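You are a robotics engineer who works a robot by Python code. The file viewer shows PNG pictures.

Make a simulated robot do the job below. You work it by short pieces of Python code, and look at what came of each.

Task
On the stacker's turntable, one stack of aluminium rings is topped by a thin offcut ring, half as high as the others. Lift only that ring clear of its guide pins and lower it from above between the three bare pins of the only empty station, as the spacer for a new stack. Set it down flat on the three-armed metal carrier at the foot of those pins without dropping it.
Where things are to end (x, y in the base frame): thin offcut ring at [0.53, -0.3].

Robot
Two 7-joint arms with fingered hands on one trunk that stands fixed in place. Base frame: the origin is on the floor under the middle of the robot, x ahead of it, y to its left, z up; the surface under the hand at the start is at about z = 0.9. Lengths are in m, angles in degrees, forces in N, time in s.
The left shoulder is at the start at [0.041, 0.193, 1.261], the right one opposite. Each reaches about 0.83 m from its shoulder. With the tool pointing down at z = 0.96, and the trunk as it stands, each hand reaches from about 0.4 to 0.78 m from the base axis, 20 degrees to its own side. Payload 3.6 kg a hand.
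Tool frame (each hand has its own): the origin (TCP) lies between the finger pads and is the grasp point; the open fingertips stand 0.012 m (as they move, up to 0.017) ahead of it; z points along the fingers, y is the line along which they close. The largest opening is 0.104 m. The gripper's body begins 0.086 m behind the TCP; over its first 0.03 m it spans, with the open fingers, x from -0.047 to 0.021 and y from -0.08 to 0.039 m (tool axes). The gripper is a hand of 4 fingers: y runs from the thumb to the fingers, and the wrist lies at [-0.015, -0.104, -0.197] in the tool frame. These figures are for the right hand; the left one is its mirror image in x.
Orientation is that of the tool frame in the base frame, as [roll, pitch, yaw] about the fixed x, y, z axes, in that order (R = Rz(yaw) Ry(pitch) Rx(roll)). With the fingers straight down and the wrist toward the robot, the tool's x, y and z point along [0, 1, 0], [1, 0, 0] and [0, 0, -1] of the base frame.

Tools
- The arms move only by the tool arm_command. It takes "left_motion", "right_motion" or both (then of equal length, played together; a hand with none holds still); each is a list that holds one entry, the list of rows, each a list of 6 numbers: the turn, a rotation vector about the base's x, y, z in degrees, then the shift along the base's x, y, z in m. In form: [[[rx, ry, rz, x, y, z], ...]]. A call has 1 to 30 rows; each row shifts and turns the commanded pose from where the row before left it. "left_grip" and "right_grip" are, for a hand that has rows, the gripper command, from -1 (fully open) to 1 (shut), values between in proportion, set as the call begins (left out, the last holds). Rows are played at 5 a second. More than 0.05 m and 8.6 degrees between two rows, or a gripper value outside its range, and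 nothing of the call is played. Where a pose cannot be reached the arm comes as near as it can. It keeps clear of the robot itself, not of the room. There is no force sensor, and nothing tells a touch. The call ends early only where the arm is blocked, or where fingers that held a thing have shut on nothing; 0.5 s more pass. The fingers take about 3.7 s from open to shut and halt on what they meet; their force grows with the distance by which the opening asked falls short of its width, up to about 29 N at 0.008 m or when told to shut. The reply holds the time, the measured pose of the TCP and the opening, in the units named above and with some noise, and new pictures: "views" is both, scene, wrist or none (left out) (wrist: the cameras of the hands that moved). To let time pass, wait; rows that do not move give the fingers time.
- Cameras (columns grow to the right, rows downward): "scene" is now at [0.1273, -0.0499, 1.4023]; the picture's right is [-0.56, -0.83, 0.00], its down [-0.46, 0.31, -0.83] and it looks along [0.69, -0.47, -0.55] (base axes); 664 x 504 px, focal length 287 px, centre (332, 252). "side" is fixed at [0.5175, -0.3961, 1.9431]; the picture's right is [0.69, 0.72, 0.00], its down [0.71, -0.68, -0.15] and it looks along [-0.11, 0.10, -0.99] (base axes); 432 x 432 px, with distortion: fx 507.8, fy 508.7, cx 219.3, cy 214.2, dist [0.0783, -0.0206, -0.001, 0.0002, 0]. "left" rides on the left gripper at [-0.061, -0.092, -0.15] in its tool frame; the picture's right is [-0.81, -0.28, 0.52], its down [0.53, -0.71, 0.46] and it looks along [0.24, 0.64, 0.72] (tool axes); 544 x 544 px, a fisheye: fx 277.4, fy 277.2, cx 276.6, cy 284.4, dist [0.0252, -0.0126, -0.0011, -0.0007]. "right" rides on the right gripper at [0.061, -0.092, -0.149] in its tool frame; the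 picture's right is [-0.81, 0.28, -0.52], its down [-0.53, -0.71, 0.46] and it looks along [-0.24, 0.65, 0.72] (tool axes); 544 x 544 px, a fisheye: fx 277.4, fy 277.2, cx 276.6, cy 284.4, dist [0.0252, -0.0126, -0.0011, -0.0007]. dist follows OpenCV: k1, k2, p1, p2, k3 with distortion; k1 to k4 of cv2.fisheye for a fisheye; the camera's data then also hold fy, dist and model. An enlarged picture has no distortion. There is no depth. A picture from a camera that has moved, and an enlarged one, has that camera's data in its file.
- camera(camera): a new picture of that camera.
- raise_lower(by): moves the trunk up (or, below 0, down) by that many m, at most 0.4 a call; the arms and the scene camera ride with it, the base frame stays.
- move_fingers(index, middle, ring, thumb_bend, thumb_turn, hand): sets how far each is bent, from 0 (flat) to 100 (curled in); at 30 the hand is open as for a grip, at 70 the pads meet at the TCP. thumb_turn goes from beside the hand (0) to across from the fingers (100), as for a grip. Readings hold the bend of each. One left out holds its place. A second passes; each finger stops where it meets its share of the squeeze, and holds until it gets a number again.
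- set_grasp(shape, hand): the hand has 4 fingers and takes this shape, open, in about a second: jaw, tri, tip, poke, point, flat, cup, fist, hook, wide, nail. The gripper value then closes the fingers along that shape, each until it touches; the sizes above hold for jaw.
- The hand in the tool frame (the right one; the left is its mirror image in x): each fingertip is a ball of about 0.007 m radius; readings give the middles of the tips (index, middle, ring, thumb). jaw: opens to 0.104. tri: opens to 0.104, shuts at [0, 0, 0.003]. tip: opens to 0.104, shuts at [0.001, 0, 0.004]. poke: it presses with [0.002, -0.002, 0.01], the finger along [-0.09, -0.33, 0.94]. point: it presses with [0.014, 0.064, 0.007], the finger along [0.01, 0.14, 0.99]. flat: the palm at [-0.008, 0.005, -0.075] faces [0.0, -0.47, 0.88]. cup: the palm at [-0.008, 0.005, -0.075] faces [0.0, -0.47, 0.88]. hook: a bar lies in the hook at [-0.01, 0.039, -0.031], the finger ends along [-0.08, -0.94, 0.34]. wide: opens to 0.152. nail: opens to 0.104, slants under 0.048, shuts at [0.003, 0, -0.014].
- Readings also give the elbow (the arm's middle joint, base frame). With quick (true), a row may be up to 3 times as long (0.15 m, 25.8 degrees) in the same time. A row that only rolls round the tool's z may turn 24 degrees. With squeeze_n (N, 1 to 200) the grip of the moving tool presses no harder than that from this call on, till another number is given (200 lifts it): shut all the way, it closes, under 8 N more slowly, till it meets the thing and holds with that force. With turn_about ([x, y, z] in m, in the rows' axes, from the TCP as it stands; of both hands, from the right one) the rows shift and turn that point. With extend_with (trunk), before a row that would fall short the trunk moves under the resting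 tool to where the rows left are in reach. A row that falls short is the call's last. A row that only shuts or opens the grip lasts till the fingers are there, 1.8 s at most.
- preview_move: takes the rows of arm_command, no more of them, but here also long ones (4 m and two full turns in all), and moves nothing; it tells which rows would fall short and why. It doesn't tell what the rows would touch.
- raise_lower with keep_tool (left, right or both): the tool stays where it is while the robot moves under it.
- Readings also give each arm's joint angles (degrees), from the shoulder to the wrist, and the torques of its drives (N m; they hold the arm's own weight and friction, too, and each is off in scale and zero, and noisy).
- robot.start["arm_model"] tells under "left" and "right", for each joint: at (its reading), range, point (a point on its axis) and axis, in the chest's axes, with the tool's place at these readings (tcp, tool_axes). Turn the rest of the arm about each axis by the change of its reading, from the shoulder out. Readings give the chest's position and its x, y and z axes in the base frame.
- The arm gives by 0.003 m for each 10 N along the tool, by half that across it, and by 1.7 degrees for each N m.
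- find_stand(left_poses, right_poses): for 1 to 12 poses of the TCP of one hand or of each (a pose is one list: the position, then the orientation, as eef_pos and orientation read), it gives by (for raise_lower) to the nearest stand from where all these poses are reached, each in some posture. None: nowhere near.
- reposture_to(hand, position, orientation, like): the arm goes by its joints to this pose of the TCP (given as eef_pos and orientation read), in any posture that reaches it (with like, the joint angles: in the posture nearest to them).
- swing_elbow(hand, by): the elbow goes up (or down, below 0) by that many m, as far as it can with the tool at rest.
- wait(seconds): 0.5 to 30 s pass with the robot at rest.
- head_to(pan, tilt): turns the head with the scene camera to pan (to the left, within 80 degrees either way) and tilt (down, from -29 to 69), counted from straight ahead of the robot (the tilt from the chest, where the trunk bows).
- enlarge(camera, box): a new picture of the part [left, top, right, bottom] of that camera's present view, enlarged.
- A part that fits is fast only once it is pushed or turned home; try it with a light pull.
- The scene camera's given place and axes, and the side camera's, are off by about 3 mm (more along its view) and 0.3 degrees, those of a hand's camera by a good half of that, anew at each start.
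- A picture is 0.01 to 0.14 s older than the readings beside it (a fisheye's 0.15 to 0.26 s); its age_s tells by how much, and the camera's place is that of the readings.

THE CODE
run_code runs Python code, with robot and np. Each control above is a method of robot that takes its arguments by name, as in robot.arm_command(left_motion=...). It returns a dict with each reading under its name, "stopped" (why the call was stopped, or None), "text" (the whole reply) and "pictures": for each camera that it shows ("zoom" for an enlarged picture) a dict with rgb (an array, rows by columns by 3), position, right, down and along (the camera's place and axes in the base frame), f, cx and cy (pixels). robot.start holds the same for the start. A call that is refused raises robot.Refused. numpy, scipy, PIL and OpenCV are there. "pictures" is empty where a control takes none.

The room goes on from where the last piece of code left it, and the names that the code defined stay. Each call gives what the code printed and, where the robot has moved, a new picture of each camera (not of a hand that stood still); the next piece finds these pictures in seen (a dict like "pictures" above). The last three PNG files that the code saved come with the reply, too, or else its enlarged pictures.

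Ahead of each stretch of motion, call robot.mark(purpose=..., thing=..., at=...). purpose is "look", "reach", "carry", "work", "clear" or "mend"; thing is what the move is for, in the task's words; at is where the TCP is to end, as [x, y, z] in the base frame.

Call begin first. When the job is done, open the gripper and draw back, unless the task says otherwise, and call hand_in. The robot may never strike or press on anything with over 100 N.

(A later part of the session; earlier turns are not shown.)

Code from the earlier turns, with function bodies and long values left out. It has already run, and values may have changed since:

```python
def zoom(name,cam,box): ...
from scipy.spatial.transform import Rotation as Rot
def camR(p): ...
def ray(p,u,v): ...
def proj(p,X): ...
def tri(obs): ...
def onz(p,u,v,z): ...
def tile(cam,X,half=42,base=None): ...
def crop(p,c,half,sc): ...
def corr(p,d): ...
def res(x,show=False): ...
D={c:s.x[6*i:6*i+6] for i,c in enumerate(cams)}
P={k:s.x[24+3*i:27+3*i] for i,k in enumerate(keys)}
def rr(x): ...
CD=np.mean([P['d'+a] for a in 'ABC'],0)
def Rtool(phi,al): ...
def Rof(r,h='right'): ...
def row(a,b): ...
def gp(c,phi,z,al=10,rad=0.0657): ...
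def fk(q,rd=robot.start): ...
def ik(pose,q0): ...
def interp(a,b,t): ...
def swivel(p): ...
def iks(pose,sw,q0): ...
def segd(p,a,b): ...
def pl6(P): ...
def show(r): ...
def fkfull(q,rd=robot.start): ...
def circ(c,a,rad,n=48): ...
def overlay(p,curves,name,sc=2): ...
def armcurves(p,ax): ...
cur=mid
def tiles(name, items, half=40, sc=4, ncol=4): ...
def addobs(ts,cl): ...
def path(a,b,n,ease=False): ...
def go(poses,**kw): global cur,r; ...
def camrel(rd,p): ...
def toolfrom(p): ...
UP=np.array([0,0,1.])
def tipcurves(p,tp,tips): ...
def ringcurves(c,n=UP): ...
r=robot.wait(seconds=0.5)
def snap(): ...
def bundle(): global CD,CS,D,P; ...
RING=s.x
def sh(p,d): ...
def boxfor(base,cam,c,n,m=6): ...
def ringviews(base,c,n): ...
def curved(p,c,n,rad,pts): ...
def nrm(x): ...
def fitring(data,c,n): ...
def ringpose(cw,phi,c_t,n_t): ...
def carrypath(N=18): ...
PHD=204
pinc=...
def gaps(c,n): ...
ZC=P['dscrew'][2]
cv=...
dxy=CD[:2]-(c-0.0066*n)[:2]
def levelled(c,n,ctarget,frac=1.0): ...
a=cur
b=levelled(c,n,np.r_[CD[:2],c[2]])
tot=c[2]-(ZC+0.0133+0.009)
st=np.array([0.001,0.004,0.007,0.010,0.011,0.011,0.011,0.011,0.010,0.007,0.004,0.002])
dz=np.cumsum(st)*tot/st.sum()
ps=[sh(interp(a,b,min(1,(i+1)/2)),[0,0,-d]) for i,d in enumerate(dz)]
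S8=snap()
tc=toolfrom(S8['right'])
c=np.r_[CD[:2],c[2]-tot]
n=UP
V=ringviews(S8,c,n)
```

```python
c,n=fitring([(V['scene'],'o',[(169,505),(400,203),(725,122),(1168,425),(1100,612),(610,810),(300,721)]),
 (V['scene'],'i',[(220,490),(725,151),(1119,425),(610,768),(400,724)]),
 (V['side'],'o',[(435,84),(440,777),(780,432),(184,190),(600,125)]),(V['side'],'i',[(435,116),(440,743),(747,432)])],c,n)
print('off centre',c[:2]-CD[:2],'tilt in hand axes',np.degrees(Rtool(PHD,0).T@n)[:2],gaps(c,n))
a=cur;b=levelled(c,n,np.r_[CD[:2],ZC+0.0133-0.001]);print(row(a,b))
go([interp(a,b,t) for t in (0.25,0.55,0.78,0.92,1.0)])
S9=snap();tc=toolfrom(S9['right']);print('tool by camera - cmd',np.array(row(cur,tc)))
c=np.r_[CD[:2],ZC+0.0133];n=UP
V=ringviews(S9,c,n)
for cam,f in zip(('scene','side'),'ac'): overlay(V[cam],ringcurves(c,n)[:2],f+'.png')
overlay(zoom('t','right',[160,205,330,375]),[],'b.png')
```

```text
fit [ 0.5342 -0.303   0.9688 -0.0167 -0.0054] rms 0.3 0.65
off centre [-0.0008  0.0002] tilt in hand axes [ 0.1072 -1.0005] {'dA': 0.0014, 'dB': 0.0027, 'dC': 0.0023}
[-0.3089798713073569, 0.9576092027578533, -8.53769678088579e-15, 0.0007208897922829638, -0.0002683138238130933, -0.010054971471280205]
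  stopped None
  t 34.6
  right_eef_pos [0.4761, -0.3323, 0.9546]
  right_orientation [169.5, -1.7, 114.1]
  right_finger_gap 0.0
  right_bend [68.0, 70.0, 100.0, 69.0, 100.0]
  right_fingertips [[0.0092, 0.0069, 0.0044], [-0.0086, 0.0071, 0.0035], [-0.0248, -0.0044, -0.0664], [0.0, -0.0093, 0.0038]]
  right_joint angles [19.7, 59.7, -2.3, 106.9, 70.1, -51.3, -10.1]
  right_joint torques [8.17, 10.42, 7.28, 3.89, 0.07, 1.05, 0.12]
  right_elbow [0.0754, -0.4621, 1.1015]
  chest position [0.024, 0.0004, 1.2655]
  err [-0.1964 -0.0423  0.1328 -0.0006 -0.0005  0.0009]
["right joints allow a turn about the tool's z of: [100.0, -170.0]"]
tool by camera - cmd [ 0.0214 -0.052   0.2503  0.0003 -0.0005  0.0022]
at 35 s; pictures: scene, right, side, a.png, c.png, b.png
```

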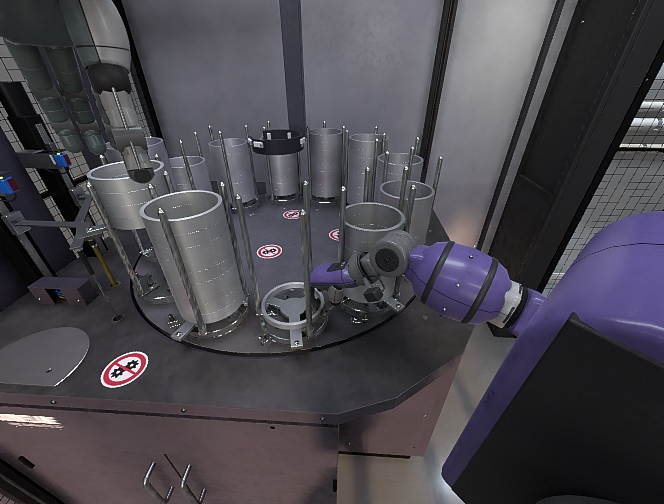

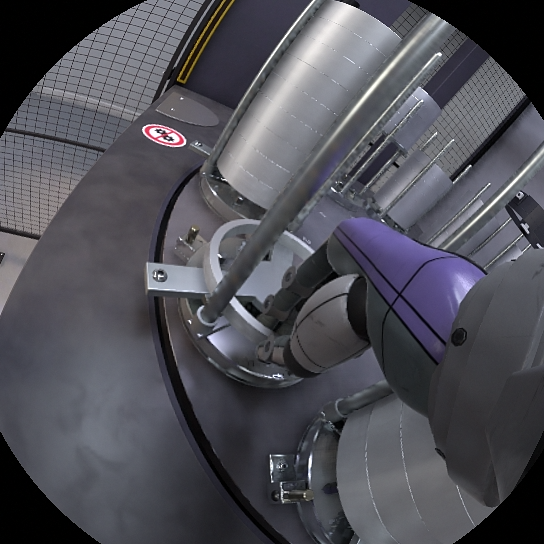

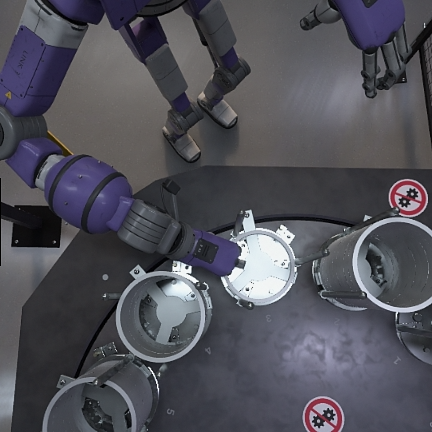

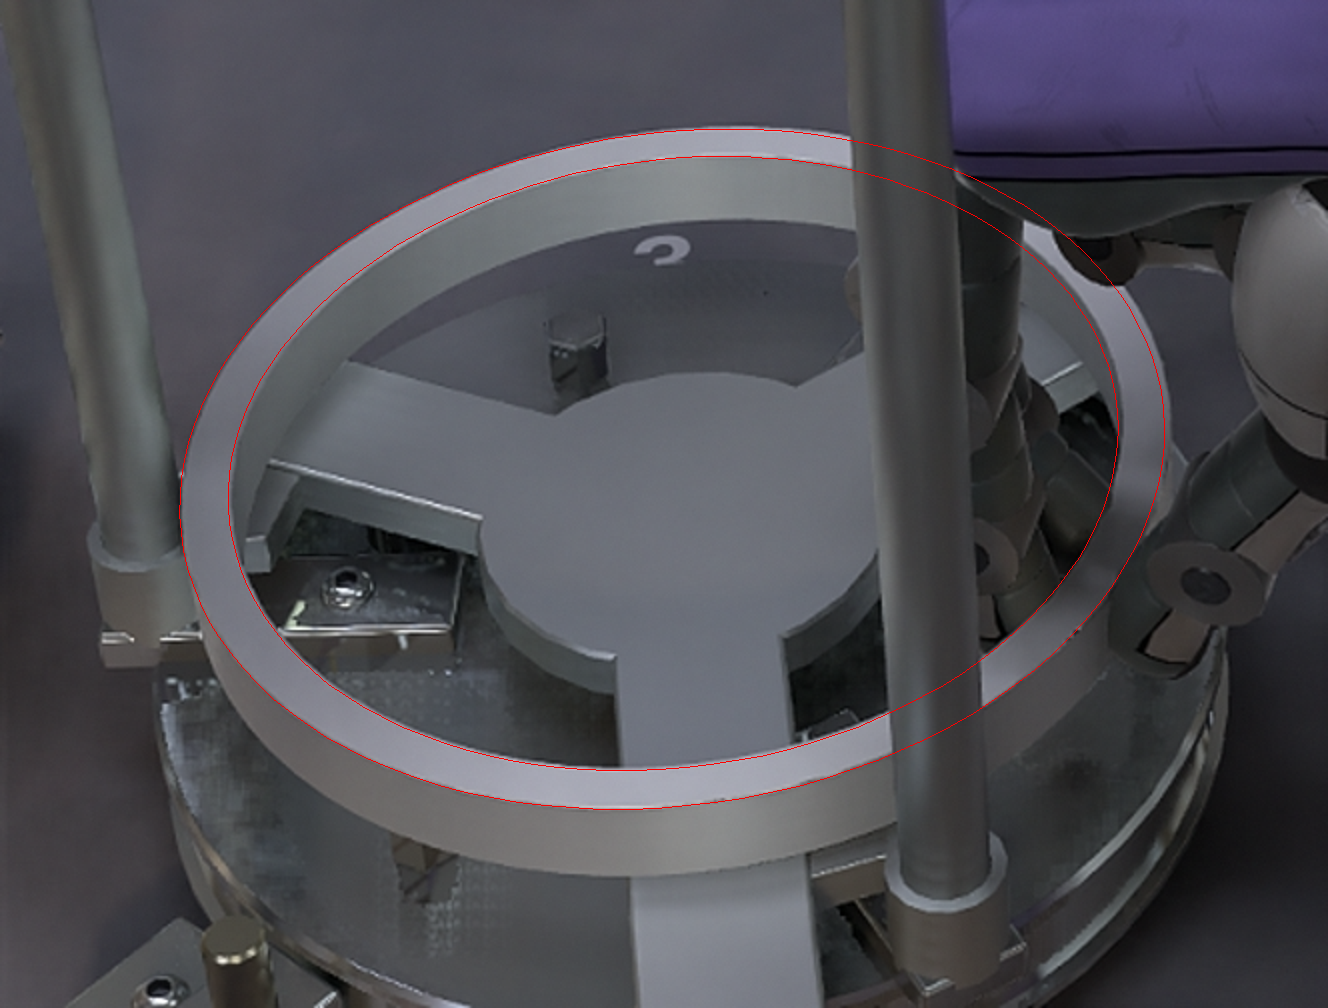

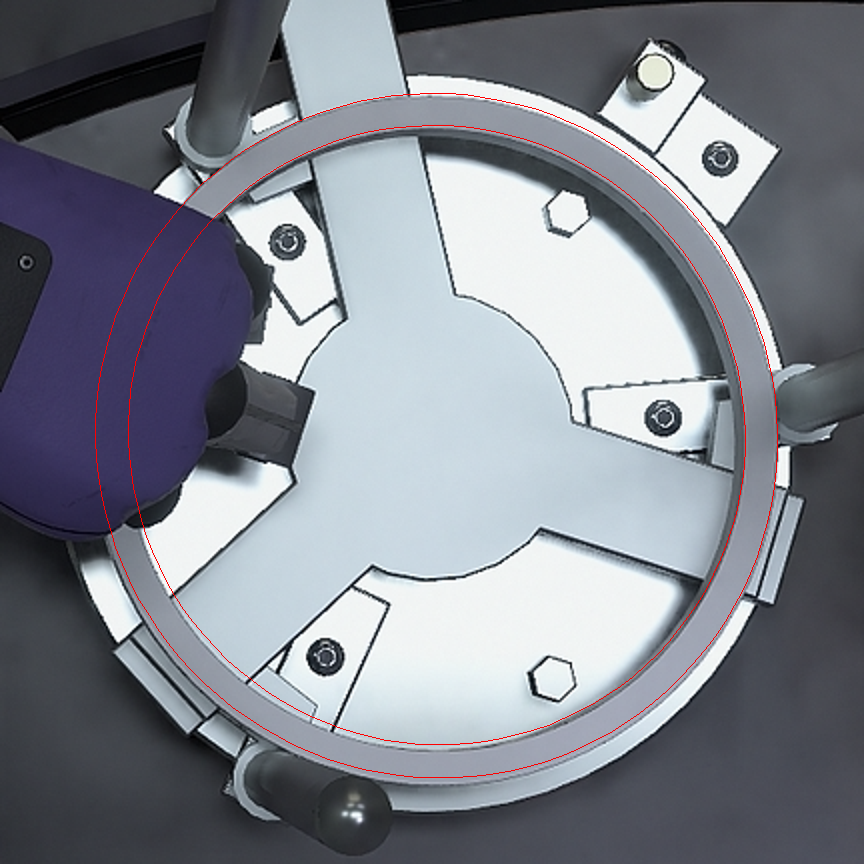

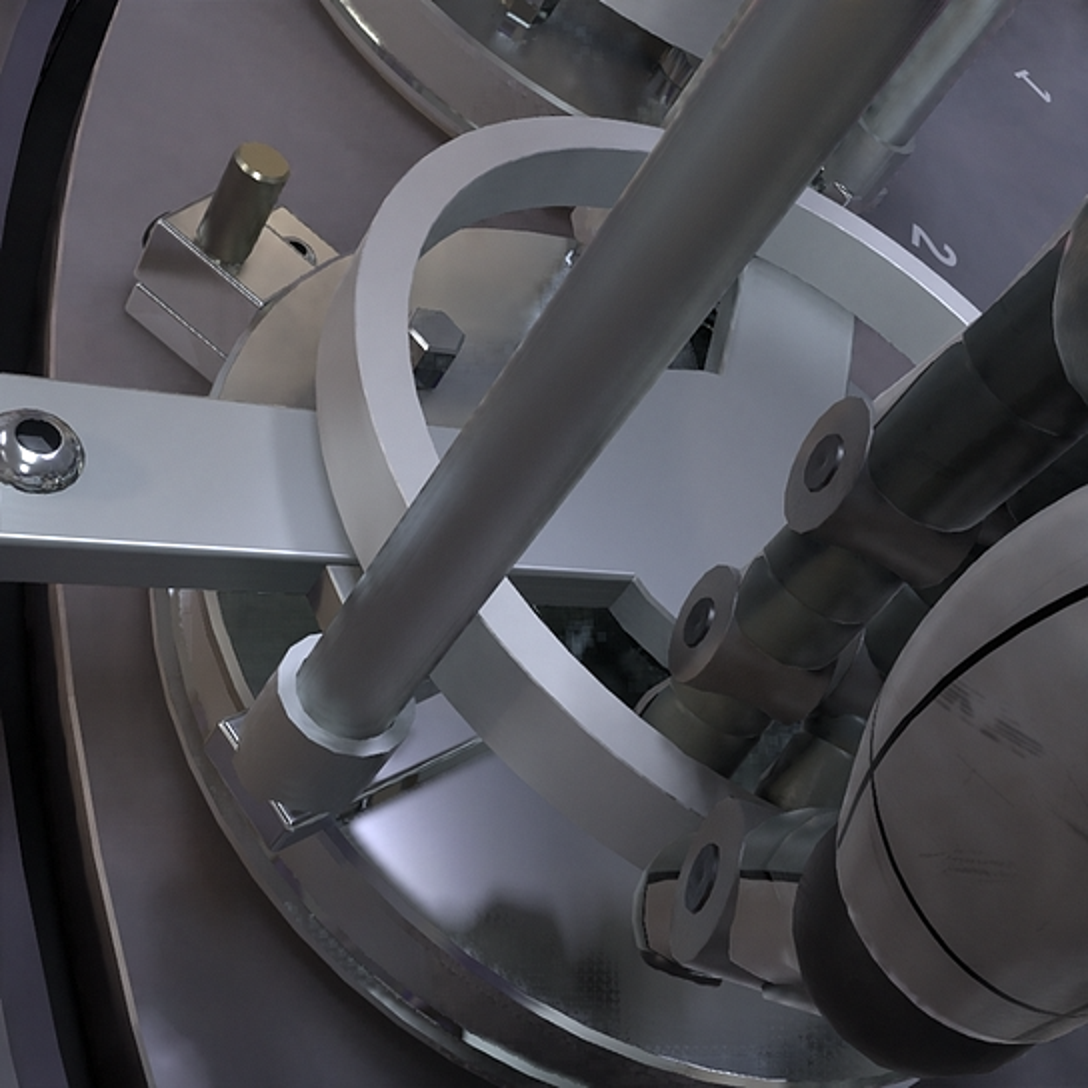

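```python
go([sh(cur,[0,0.0003,-0.001])])
robot.mark(purpose='clear',thing='thin offcut ring',at=[float(cur[0][0]),float(cur[0][1]),1.29])
go([cur],right_grip=0.4)
S9=snap();tc=toolfrom(S9['right'])
V=ringviews(S9,c,n)
for cam,f in zip(('scene','side'),'ac'): overlay(V[cam],ringcurves(c,n)[:2],f+'.png')
overlay(zoom('t','right',[170,215,350,395]),[],'b.png')
for t in r['right_fingertips']:
    X=tc[0]+tc[1]@np.array(t);print(X,np.linalg.norm(X[:2]-CD[:2]))
```

```text
stopped None
  t 35.1
  right_eef_pos [0.4771, -0.3319, 0.9524]
  right_orientation [169.5, -1.7, 114.1]
  right_finger_gap 0.0
  right_bend [68.0, 70.0, 100.0, 69.0, 100.0]
  right_fingertips [[0.0092, 0.0069, 0.0044], [-0.0086, 0.0071, 0.0035], [-0.0248, -0.0044, -0.0664], [0.0, -0.0093, 0.0038]]
  right_joint angles [19.6, 59.6, -2.4, 106.9, 70.0, -51.2, -10.3]
  right_joint torques [7.63, 10.35, 6.96, 3.14, 0.02, 1.02, 0.04]
  right_elbow [0.0754, -0.4621, 1.0993]
  chest position [0.0239, 0.0004, 1.2655]
  err [-0.1964 -0.0423  0.1328  0.0004 -0.0004 -0.0003]
["right joints allow a turn about the tool's z of: [100.0, -170.0]"]
  stopped None
  t 36.8
  right_eef_pos [0.477, -0.3318, 0.9523]
  right_orientation [169.4, -1.7, 114.1]
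  right_finger_gap 0.0322
  right_bend [58.0, 58.0, 95.0, 58.0, 100.0]
  right_fingertips [[0.0094, 0.0232, 0.0047], [-0.0096, 0.0234, 0.0036], [-0.0244, -0.007, -0.0551], [0.0001, -0.024, 0.0032]]
  right_joint angles [19.5, 59.6, -2.3, 106.9, 70.0, -51.1, -10.3]
  right_joint torques [7.88, 10.67, 6.91, 3.29, 0.08, 0.81, 0.07]
  right_elbow [0.0754, -0.4621, 1.0993]
  chest position [0.0239, 0.0005, 1.2655]
  err [-0.1557 -0.1336  0.1297  0.0003 -0.0003 -0.0004]
["right joints allow a turn about the tool's z of: [100.0, -170.0]"]
[ 0.495  -0.3121  0.9533] 0.040903825361437225
[ 0.5029 -0.3294  0.9537] 0.04142985110930059
[ 0.4725 -0.3613  1.0052] 0.08530527480112629
[ 0.4563 -0.3395  0.9456] 0.08668617036646951
at 37 s; pictures: scene, right, side, a.png, c.png, b.png
```

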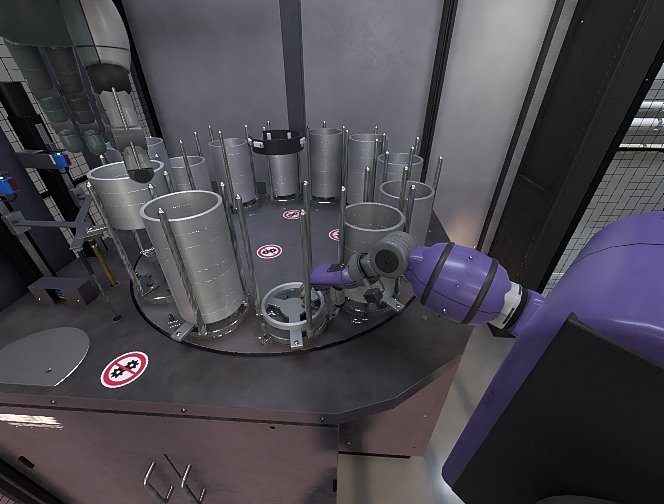

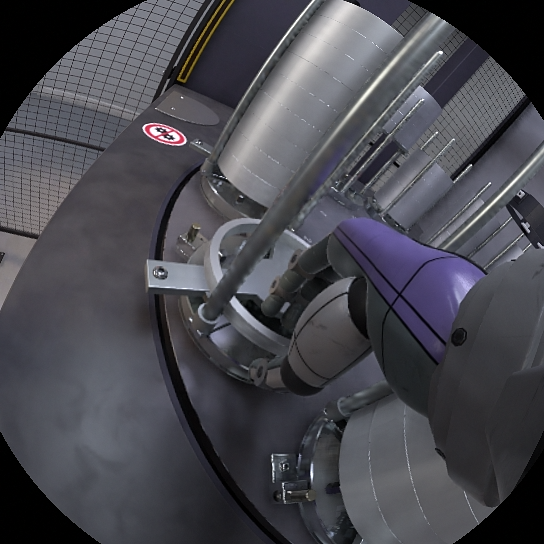

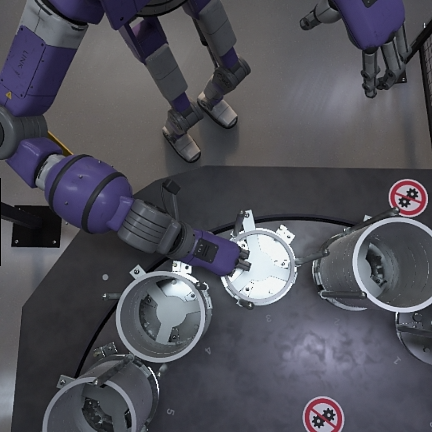

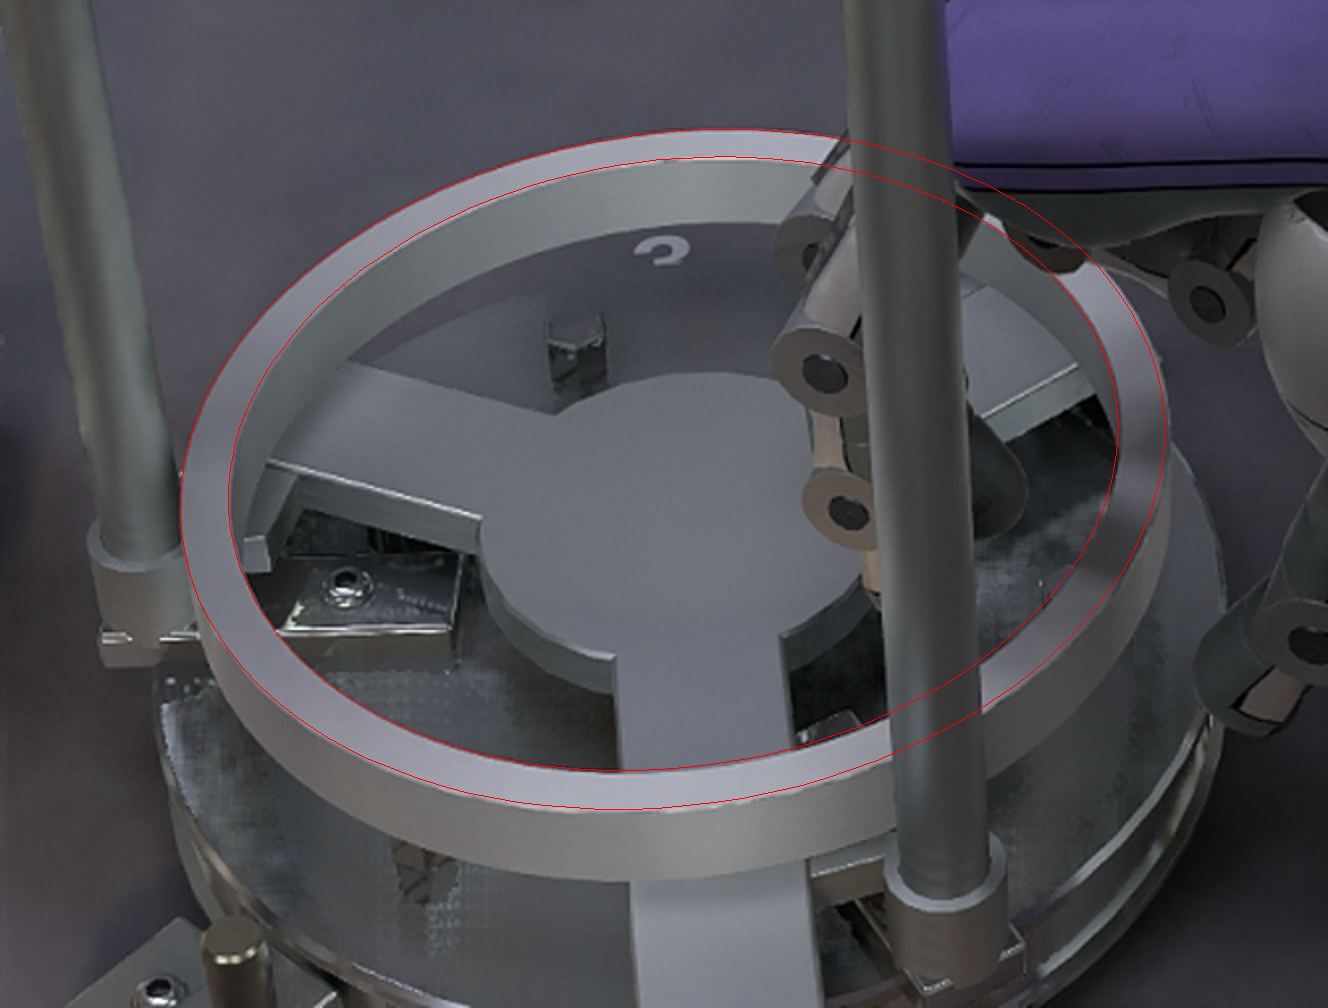

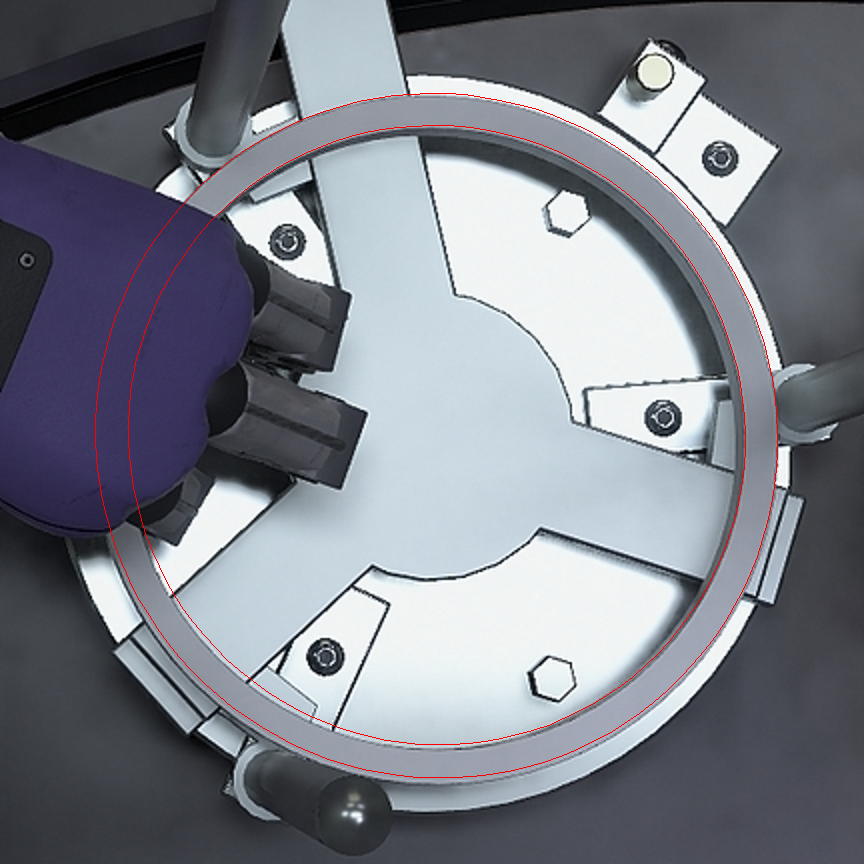

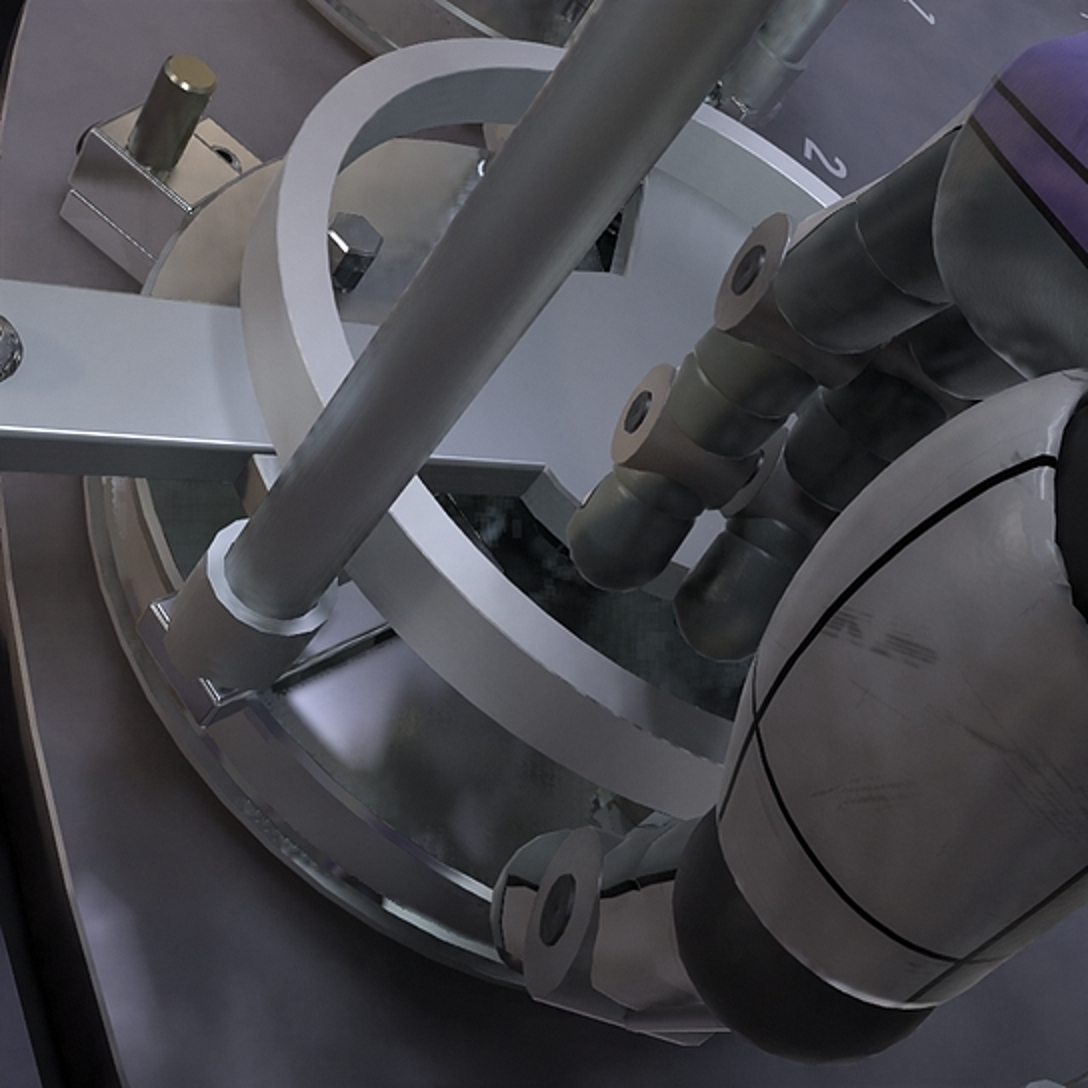

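```python
a=cur;N=16;tot=1.28-a[0][2]
ps=[sh(a,[0,0,tot*(0.3*t+0.7*(0.5-0.5*np.cos(np.pi*t)))]) for t in np.linspace(0,1,N+1)[1:]]
pv=robot.preview_move(right_motion=[[row(x,y) for x,y in zip([cur]+ps[:-1],ps)]]);print(pv['text'])
if 'every row is in reach' in pv['text']:
    robot.mark(purpose='clear',thing='thin offcut ring',at=[float(v) for v in ps[-1][0]])
    go(ps,right_grip=-1)
    S9=snap();V=ringviews(S9,c,n)
    for cam,f in zip(('scene','side'),'ac'): overlay(V[cam],ringcurves(c,n)[:2],f+'.png')
    overlay(zoom('t','scene',[80,105,460,375]),[],'b.png')
```

```text
every row is in reach
right fingertips at the last pose, as now bent (base frame): [[0.494, -0.314, 1.281], [0.502, -0.33, 1.28], [0.472, -0.363, 1.332], [0.455, -0.341, 1.273]]
  stopped None
  t 40.4
  right_eef_pos [0.4759, -0.3318, 1.2793]
  right_orientation [169.4, -1.7, 114.1]
  right_finger_gap 0.0971
  right_bend [30.0, 30.0, 95.0, 35.0, 97.0]
  right_fingertips [[0.0098, 0.058, 0.0033], [-0.0083, 0.0587, 0.0039], [-0.0244, -0.007, -0.0551], [0.0002, -0.0587, 0.0007]]
  right_joint angles [84.2, 62.6, -16.1, 100.7, 84.0, -95.5, 4.3]
  right_joint torques [10.82, 3.97, 5.12, 0.52, -0.14, 0.81, 0.03]
  right_elbow [0.1909, -0.4692, 1.2251]
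  chest position [0.0239, 0.0006, 1.2655]
  err [-0.1557 -0.1336  0.1297 -0.0008 -0.0003 -0.0007]
["right joints allow a turn about the tool's z of: [170.0, -80.0]"]
at 41 s; pictures: scene, right, side, a.png, c.png, b.png
```

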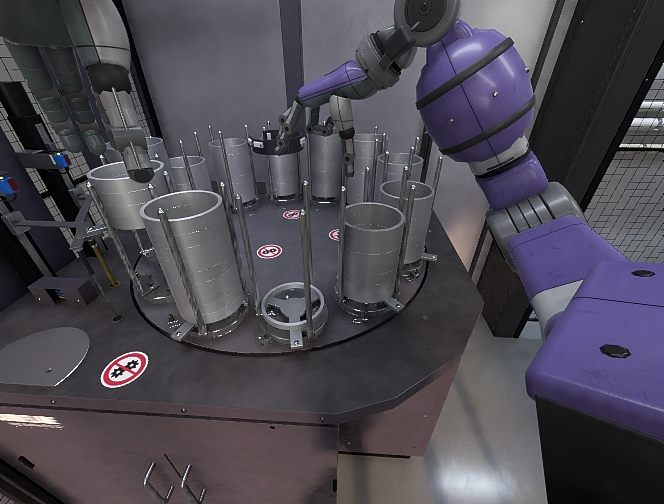

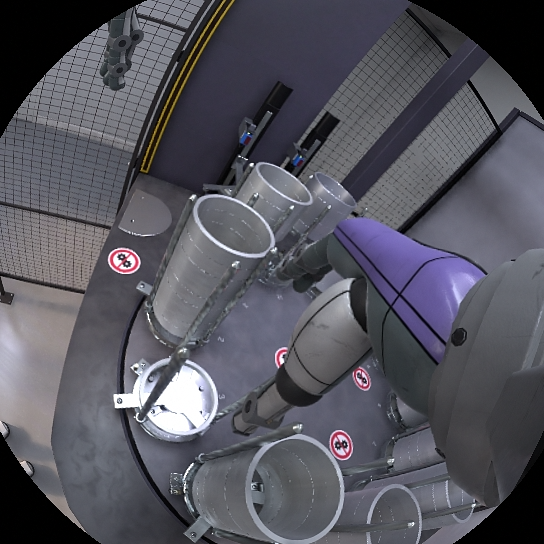

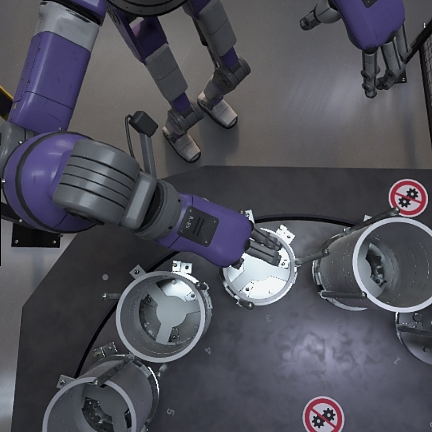

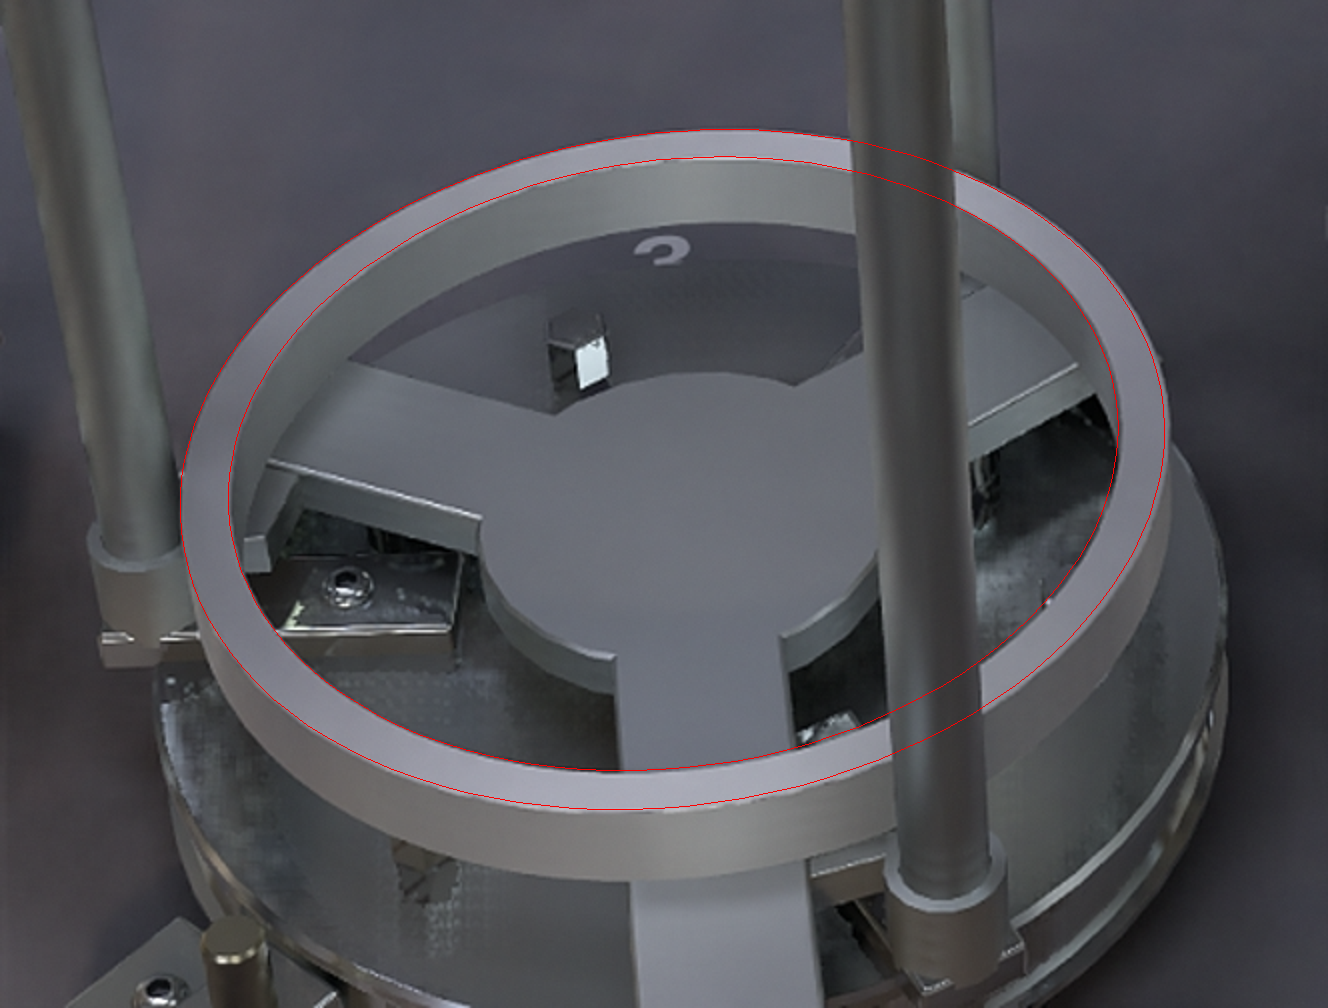

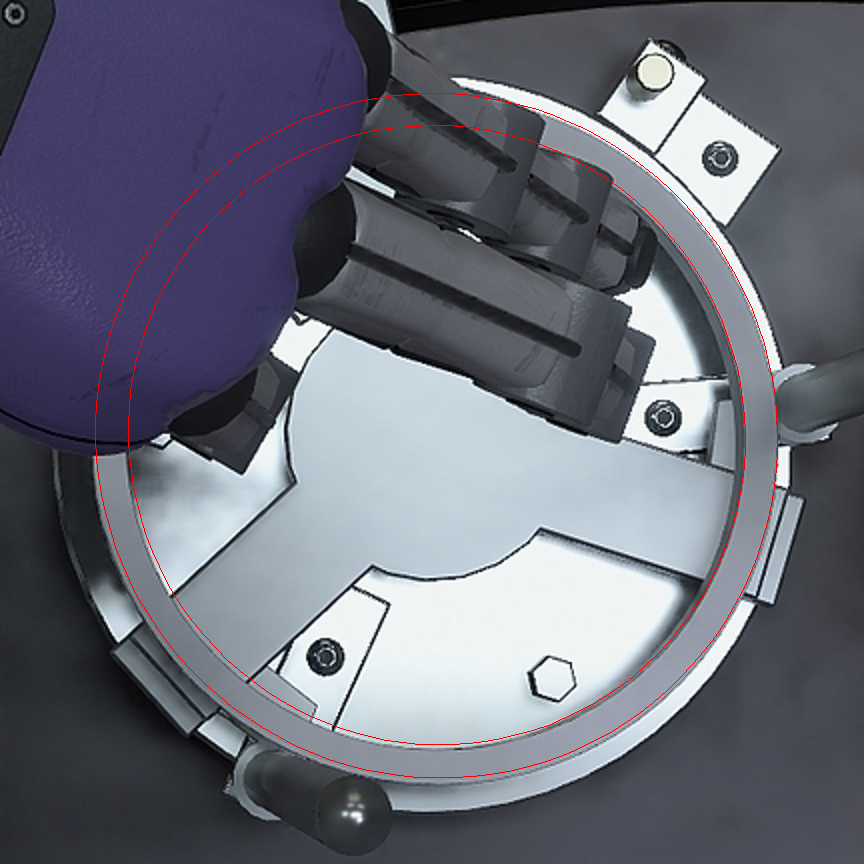

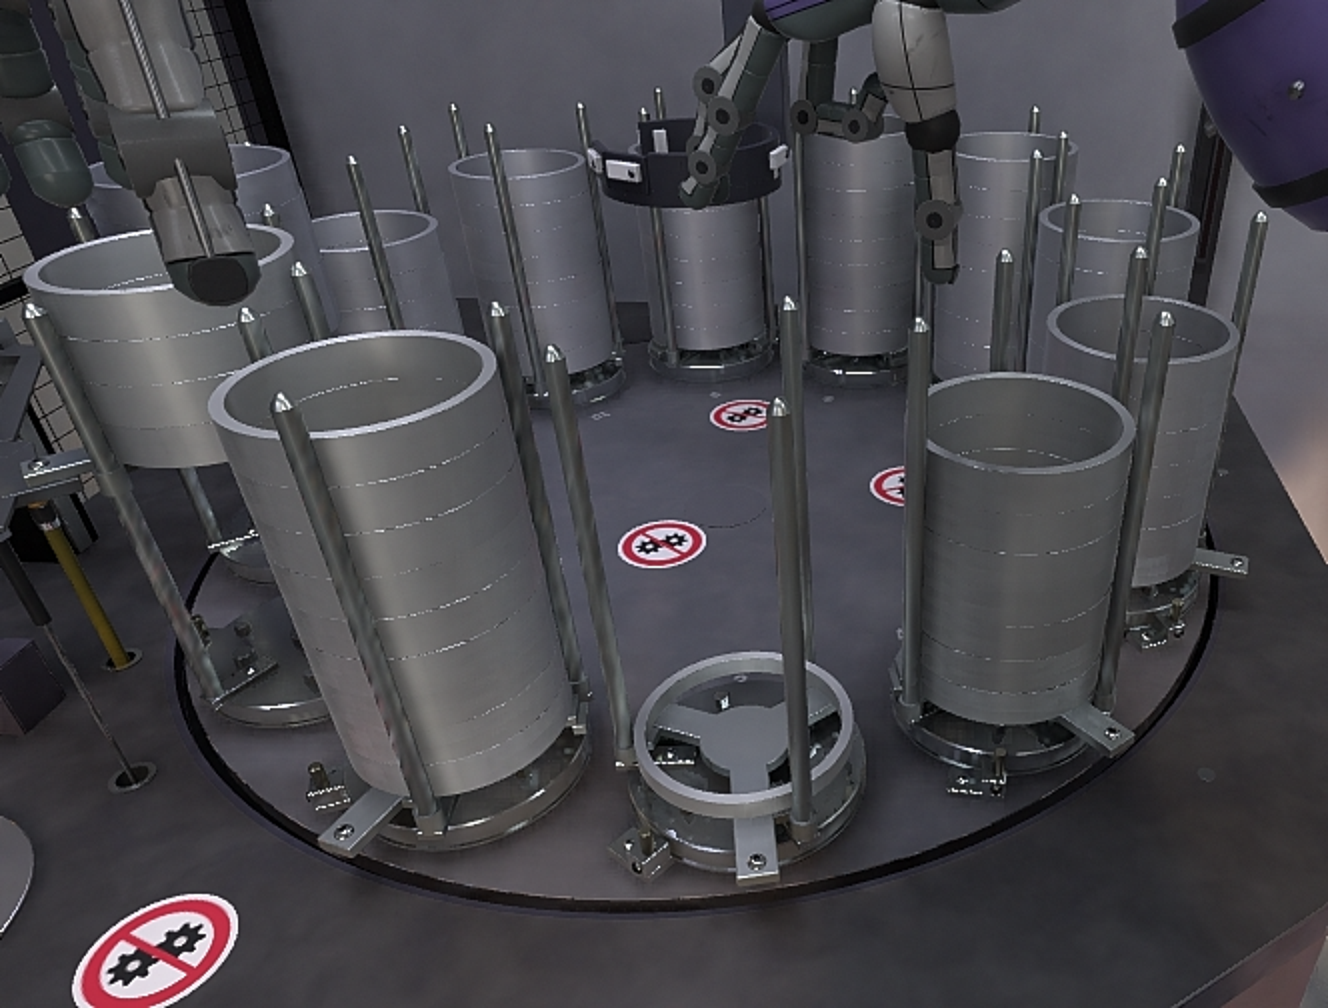

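Request:
hand_in()

```text
Handed in.
```

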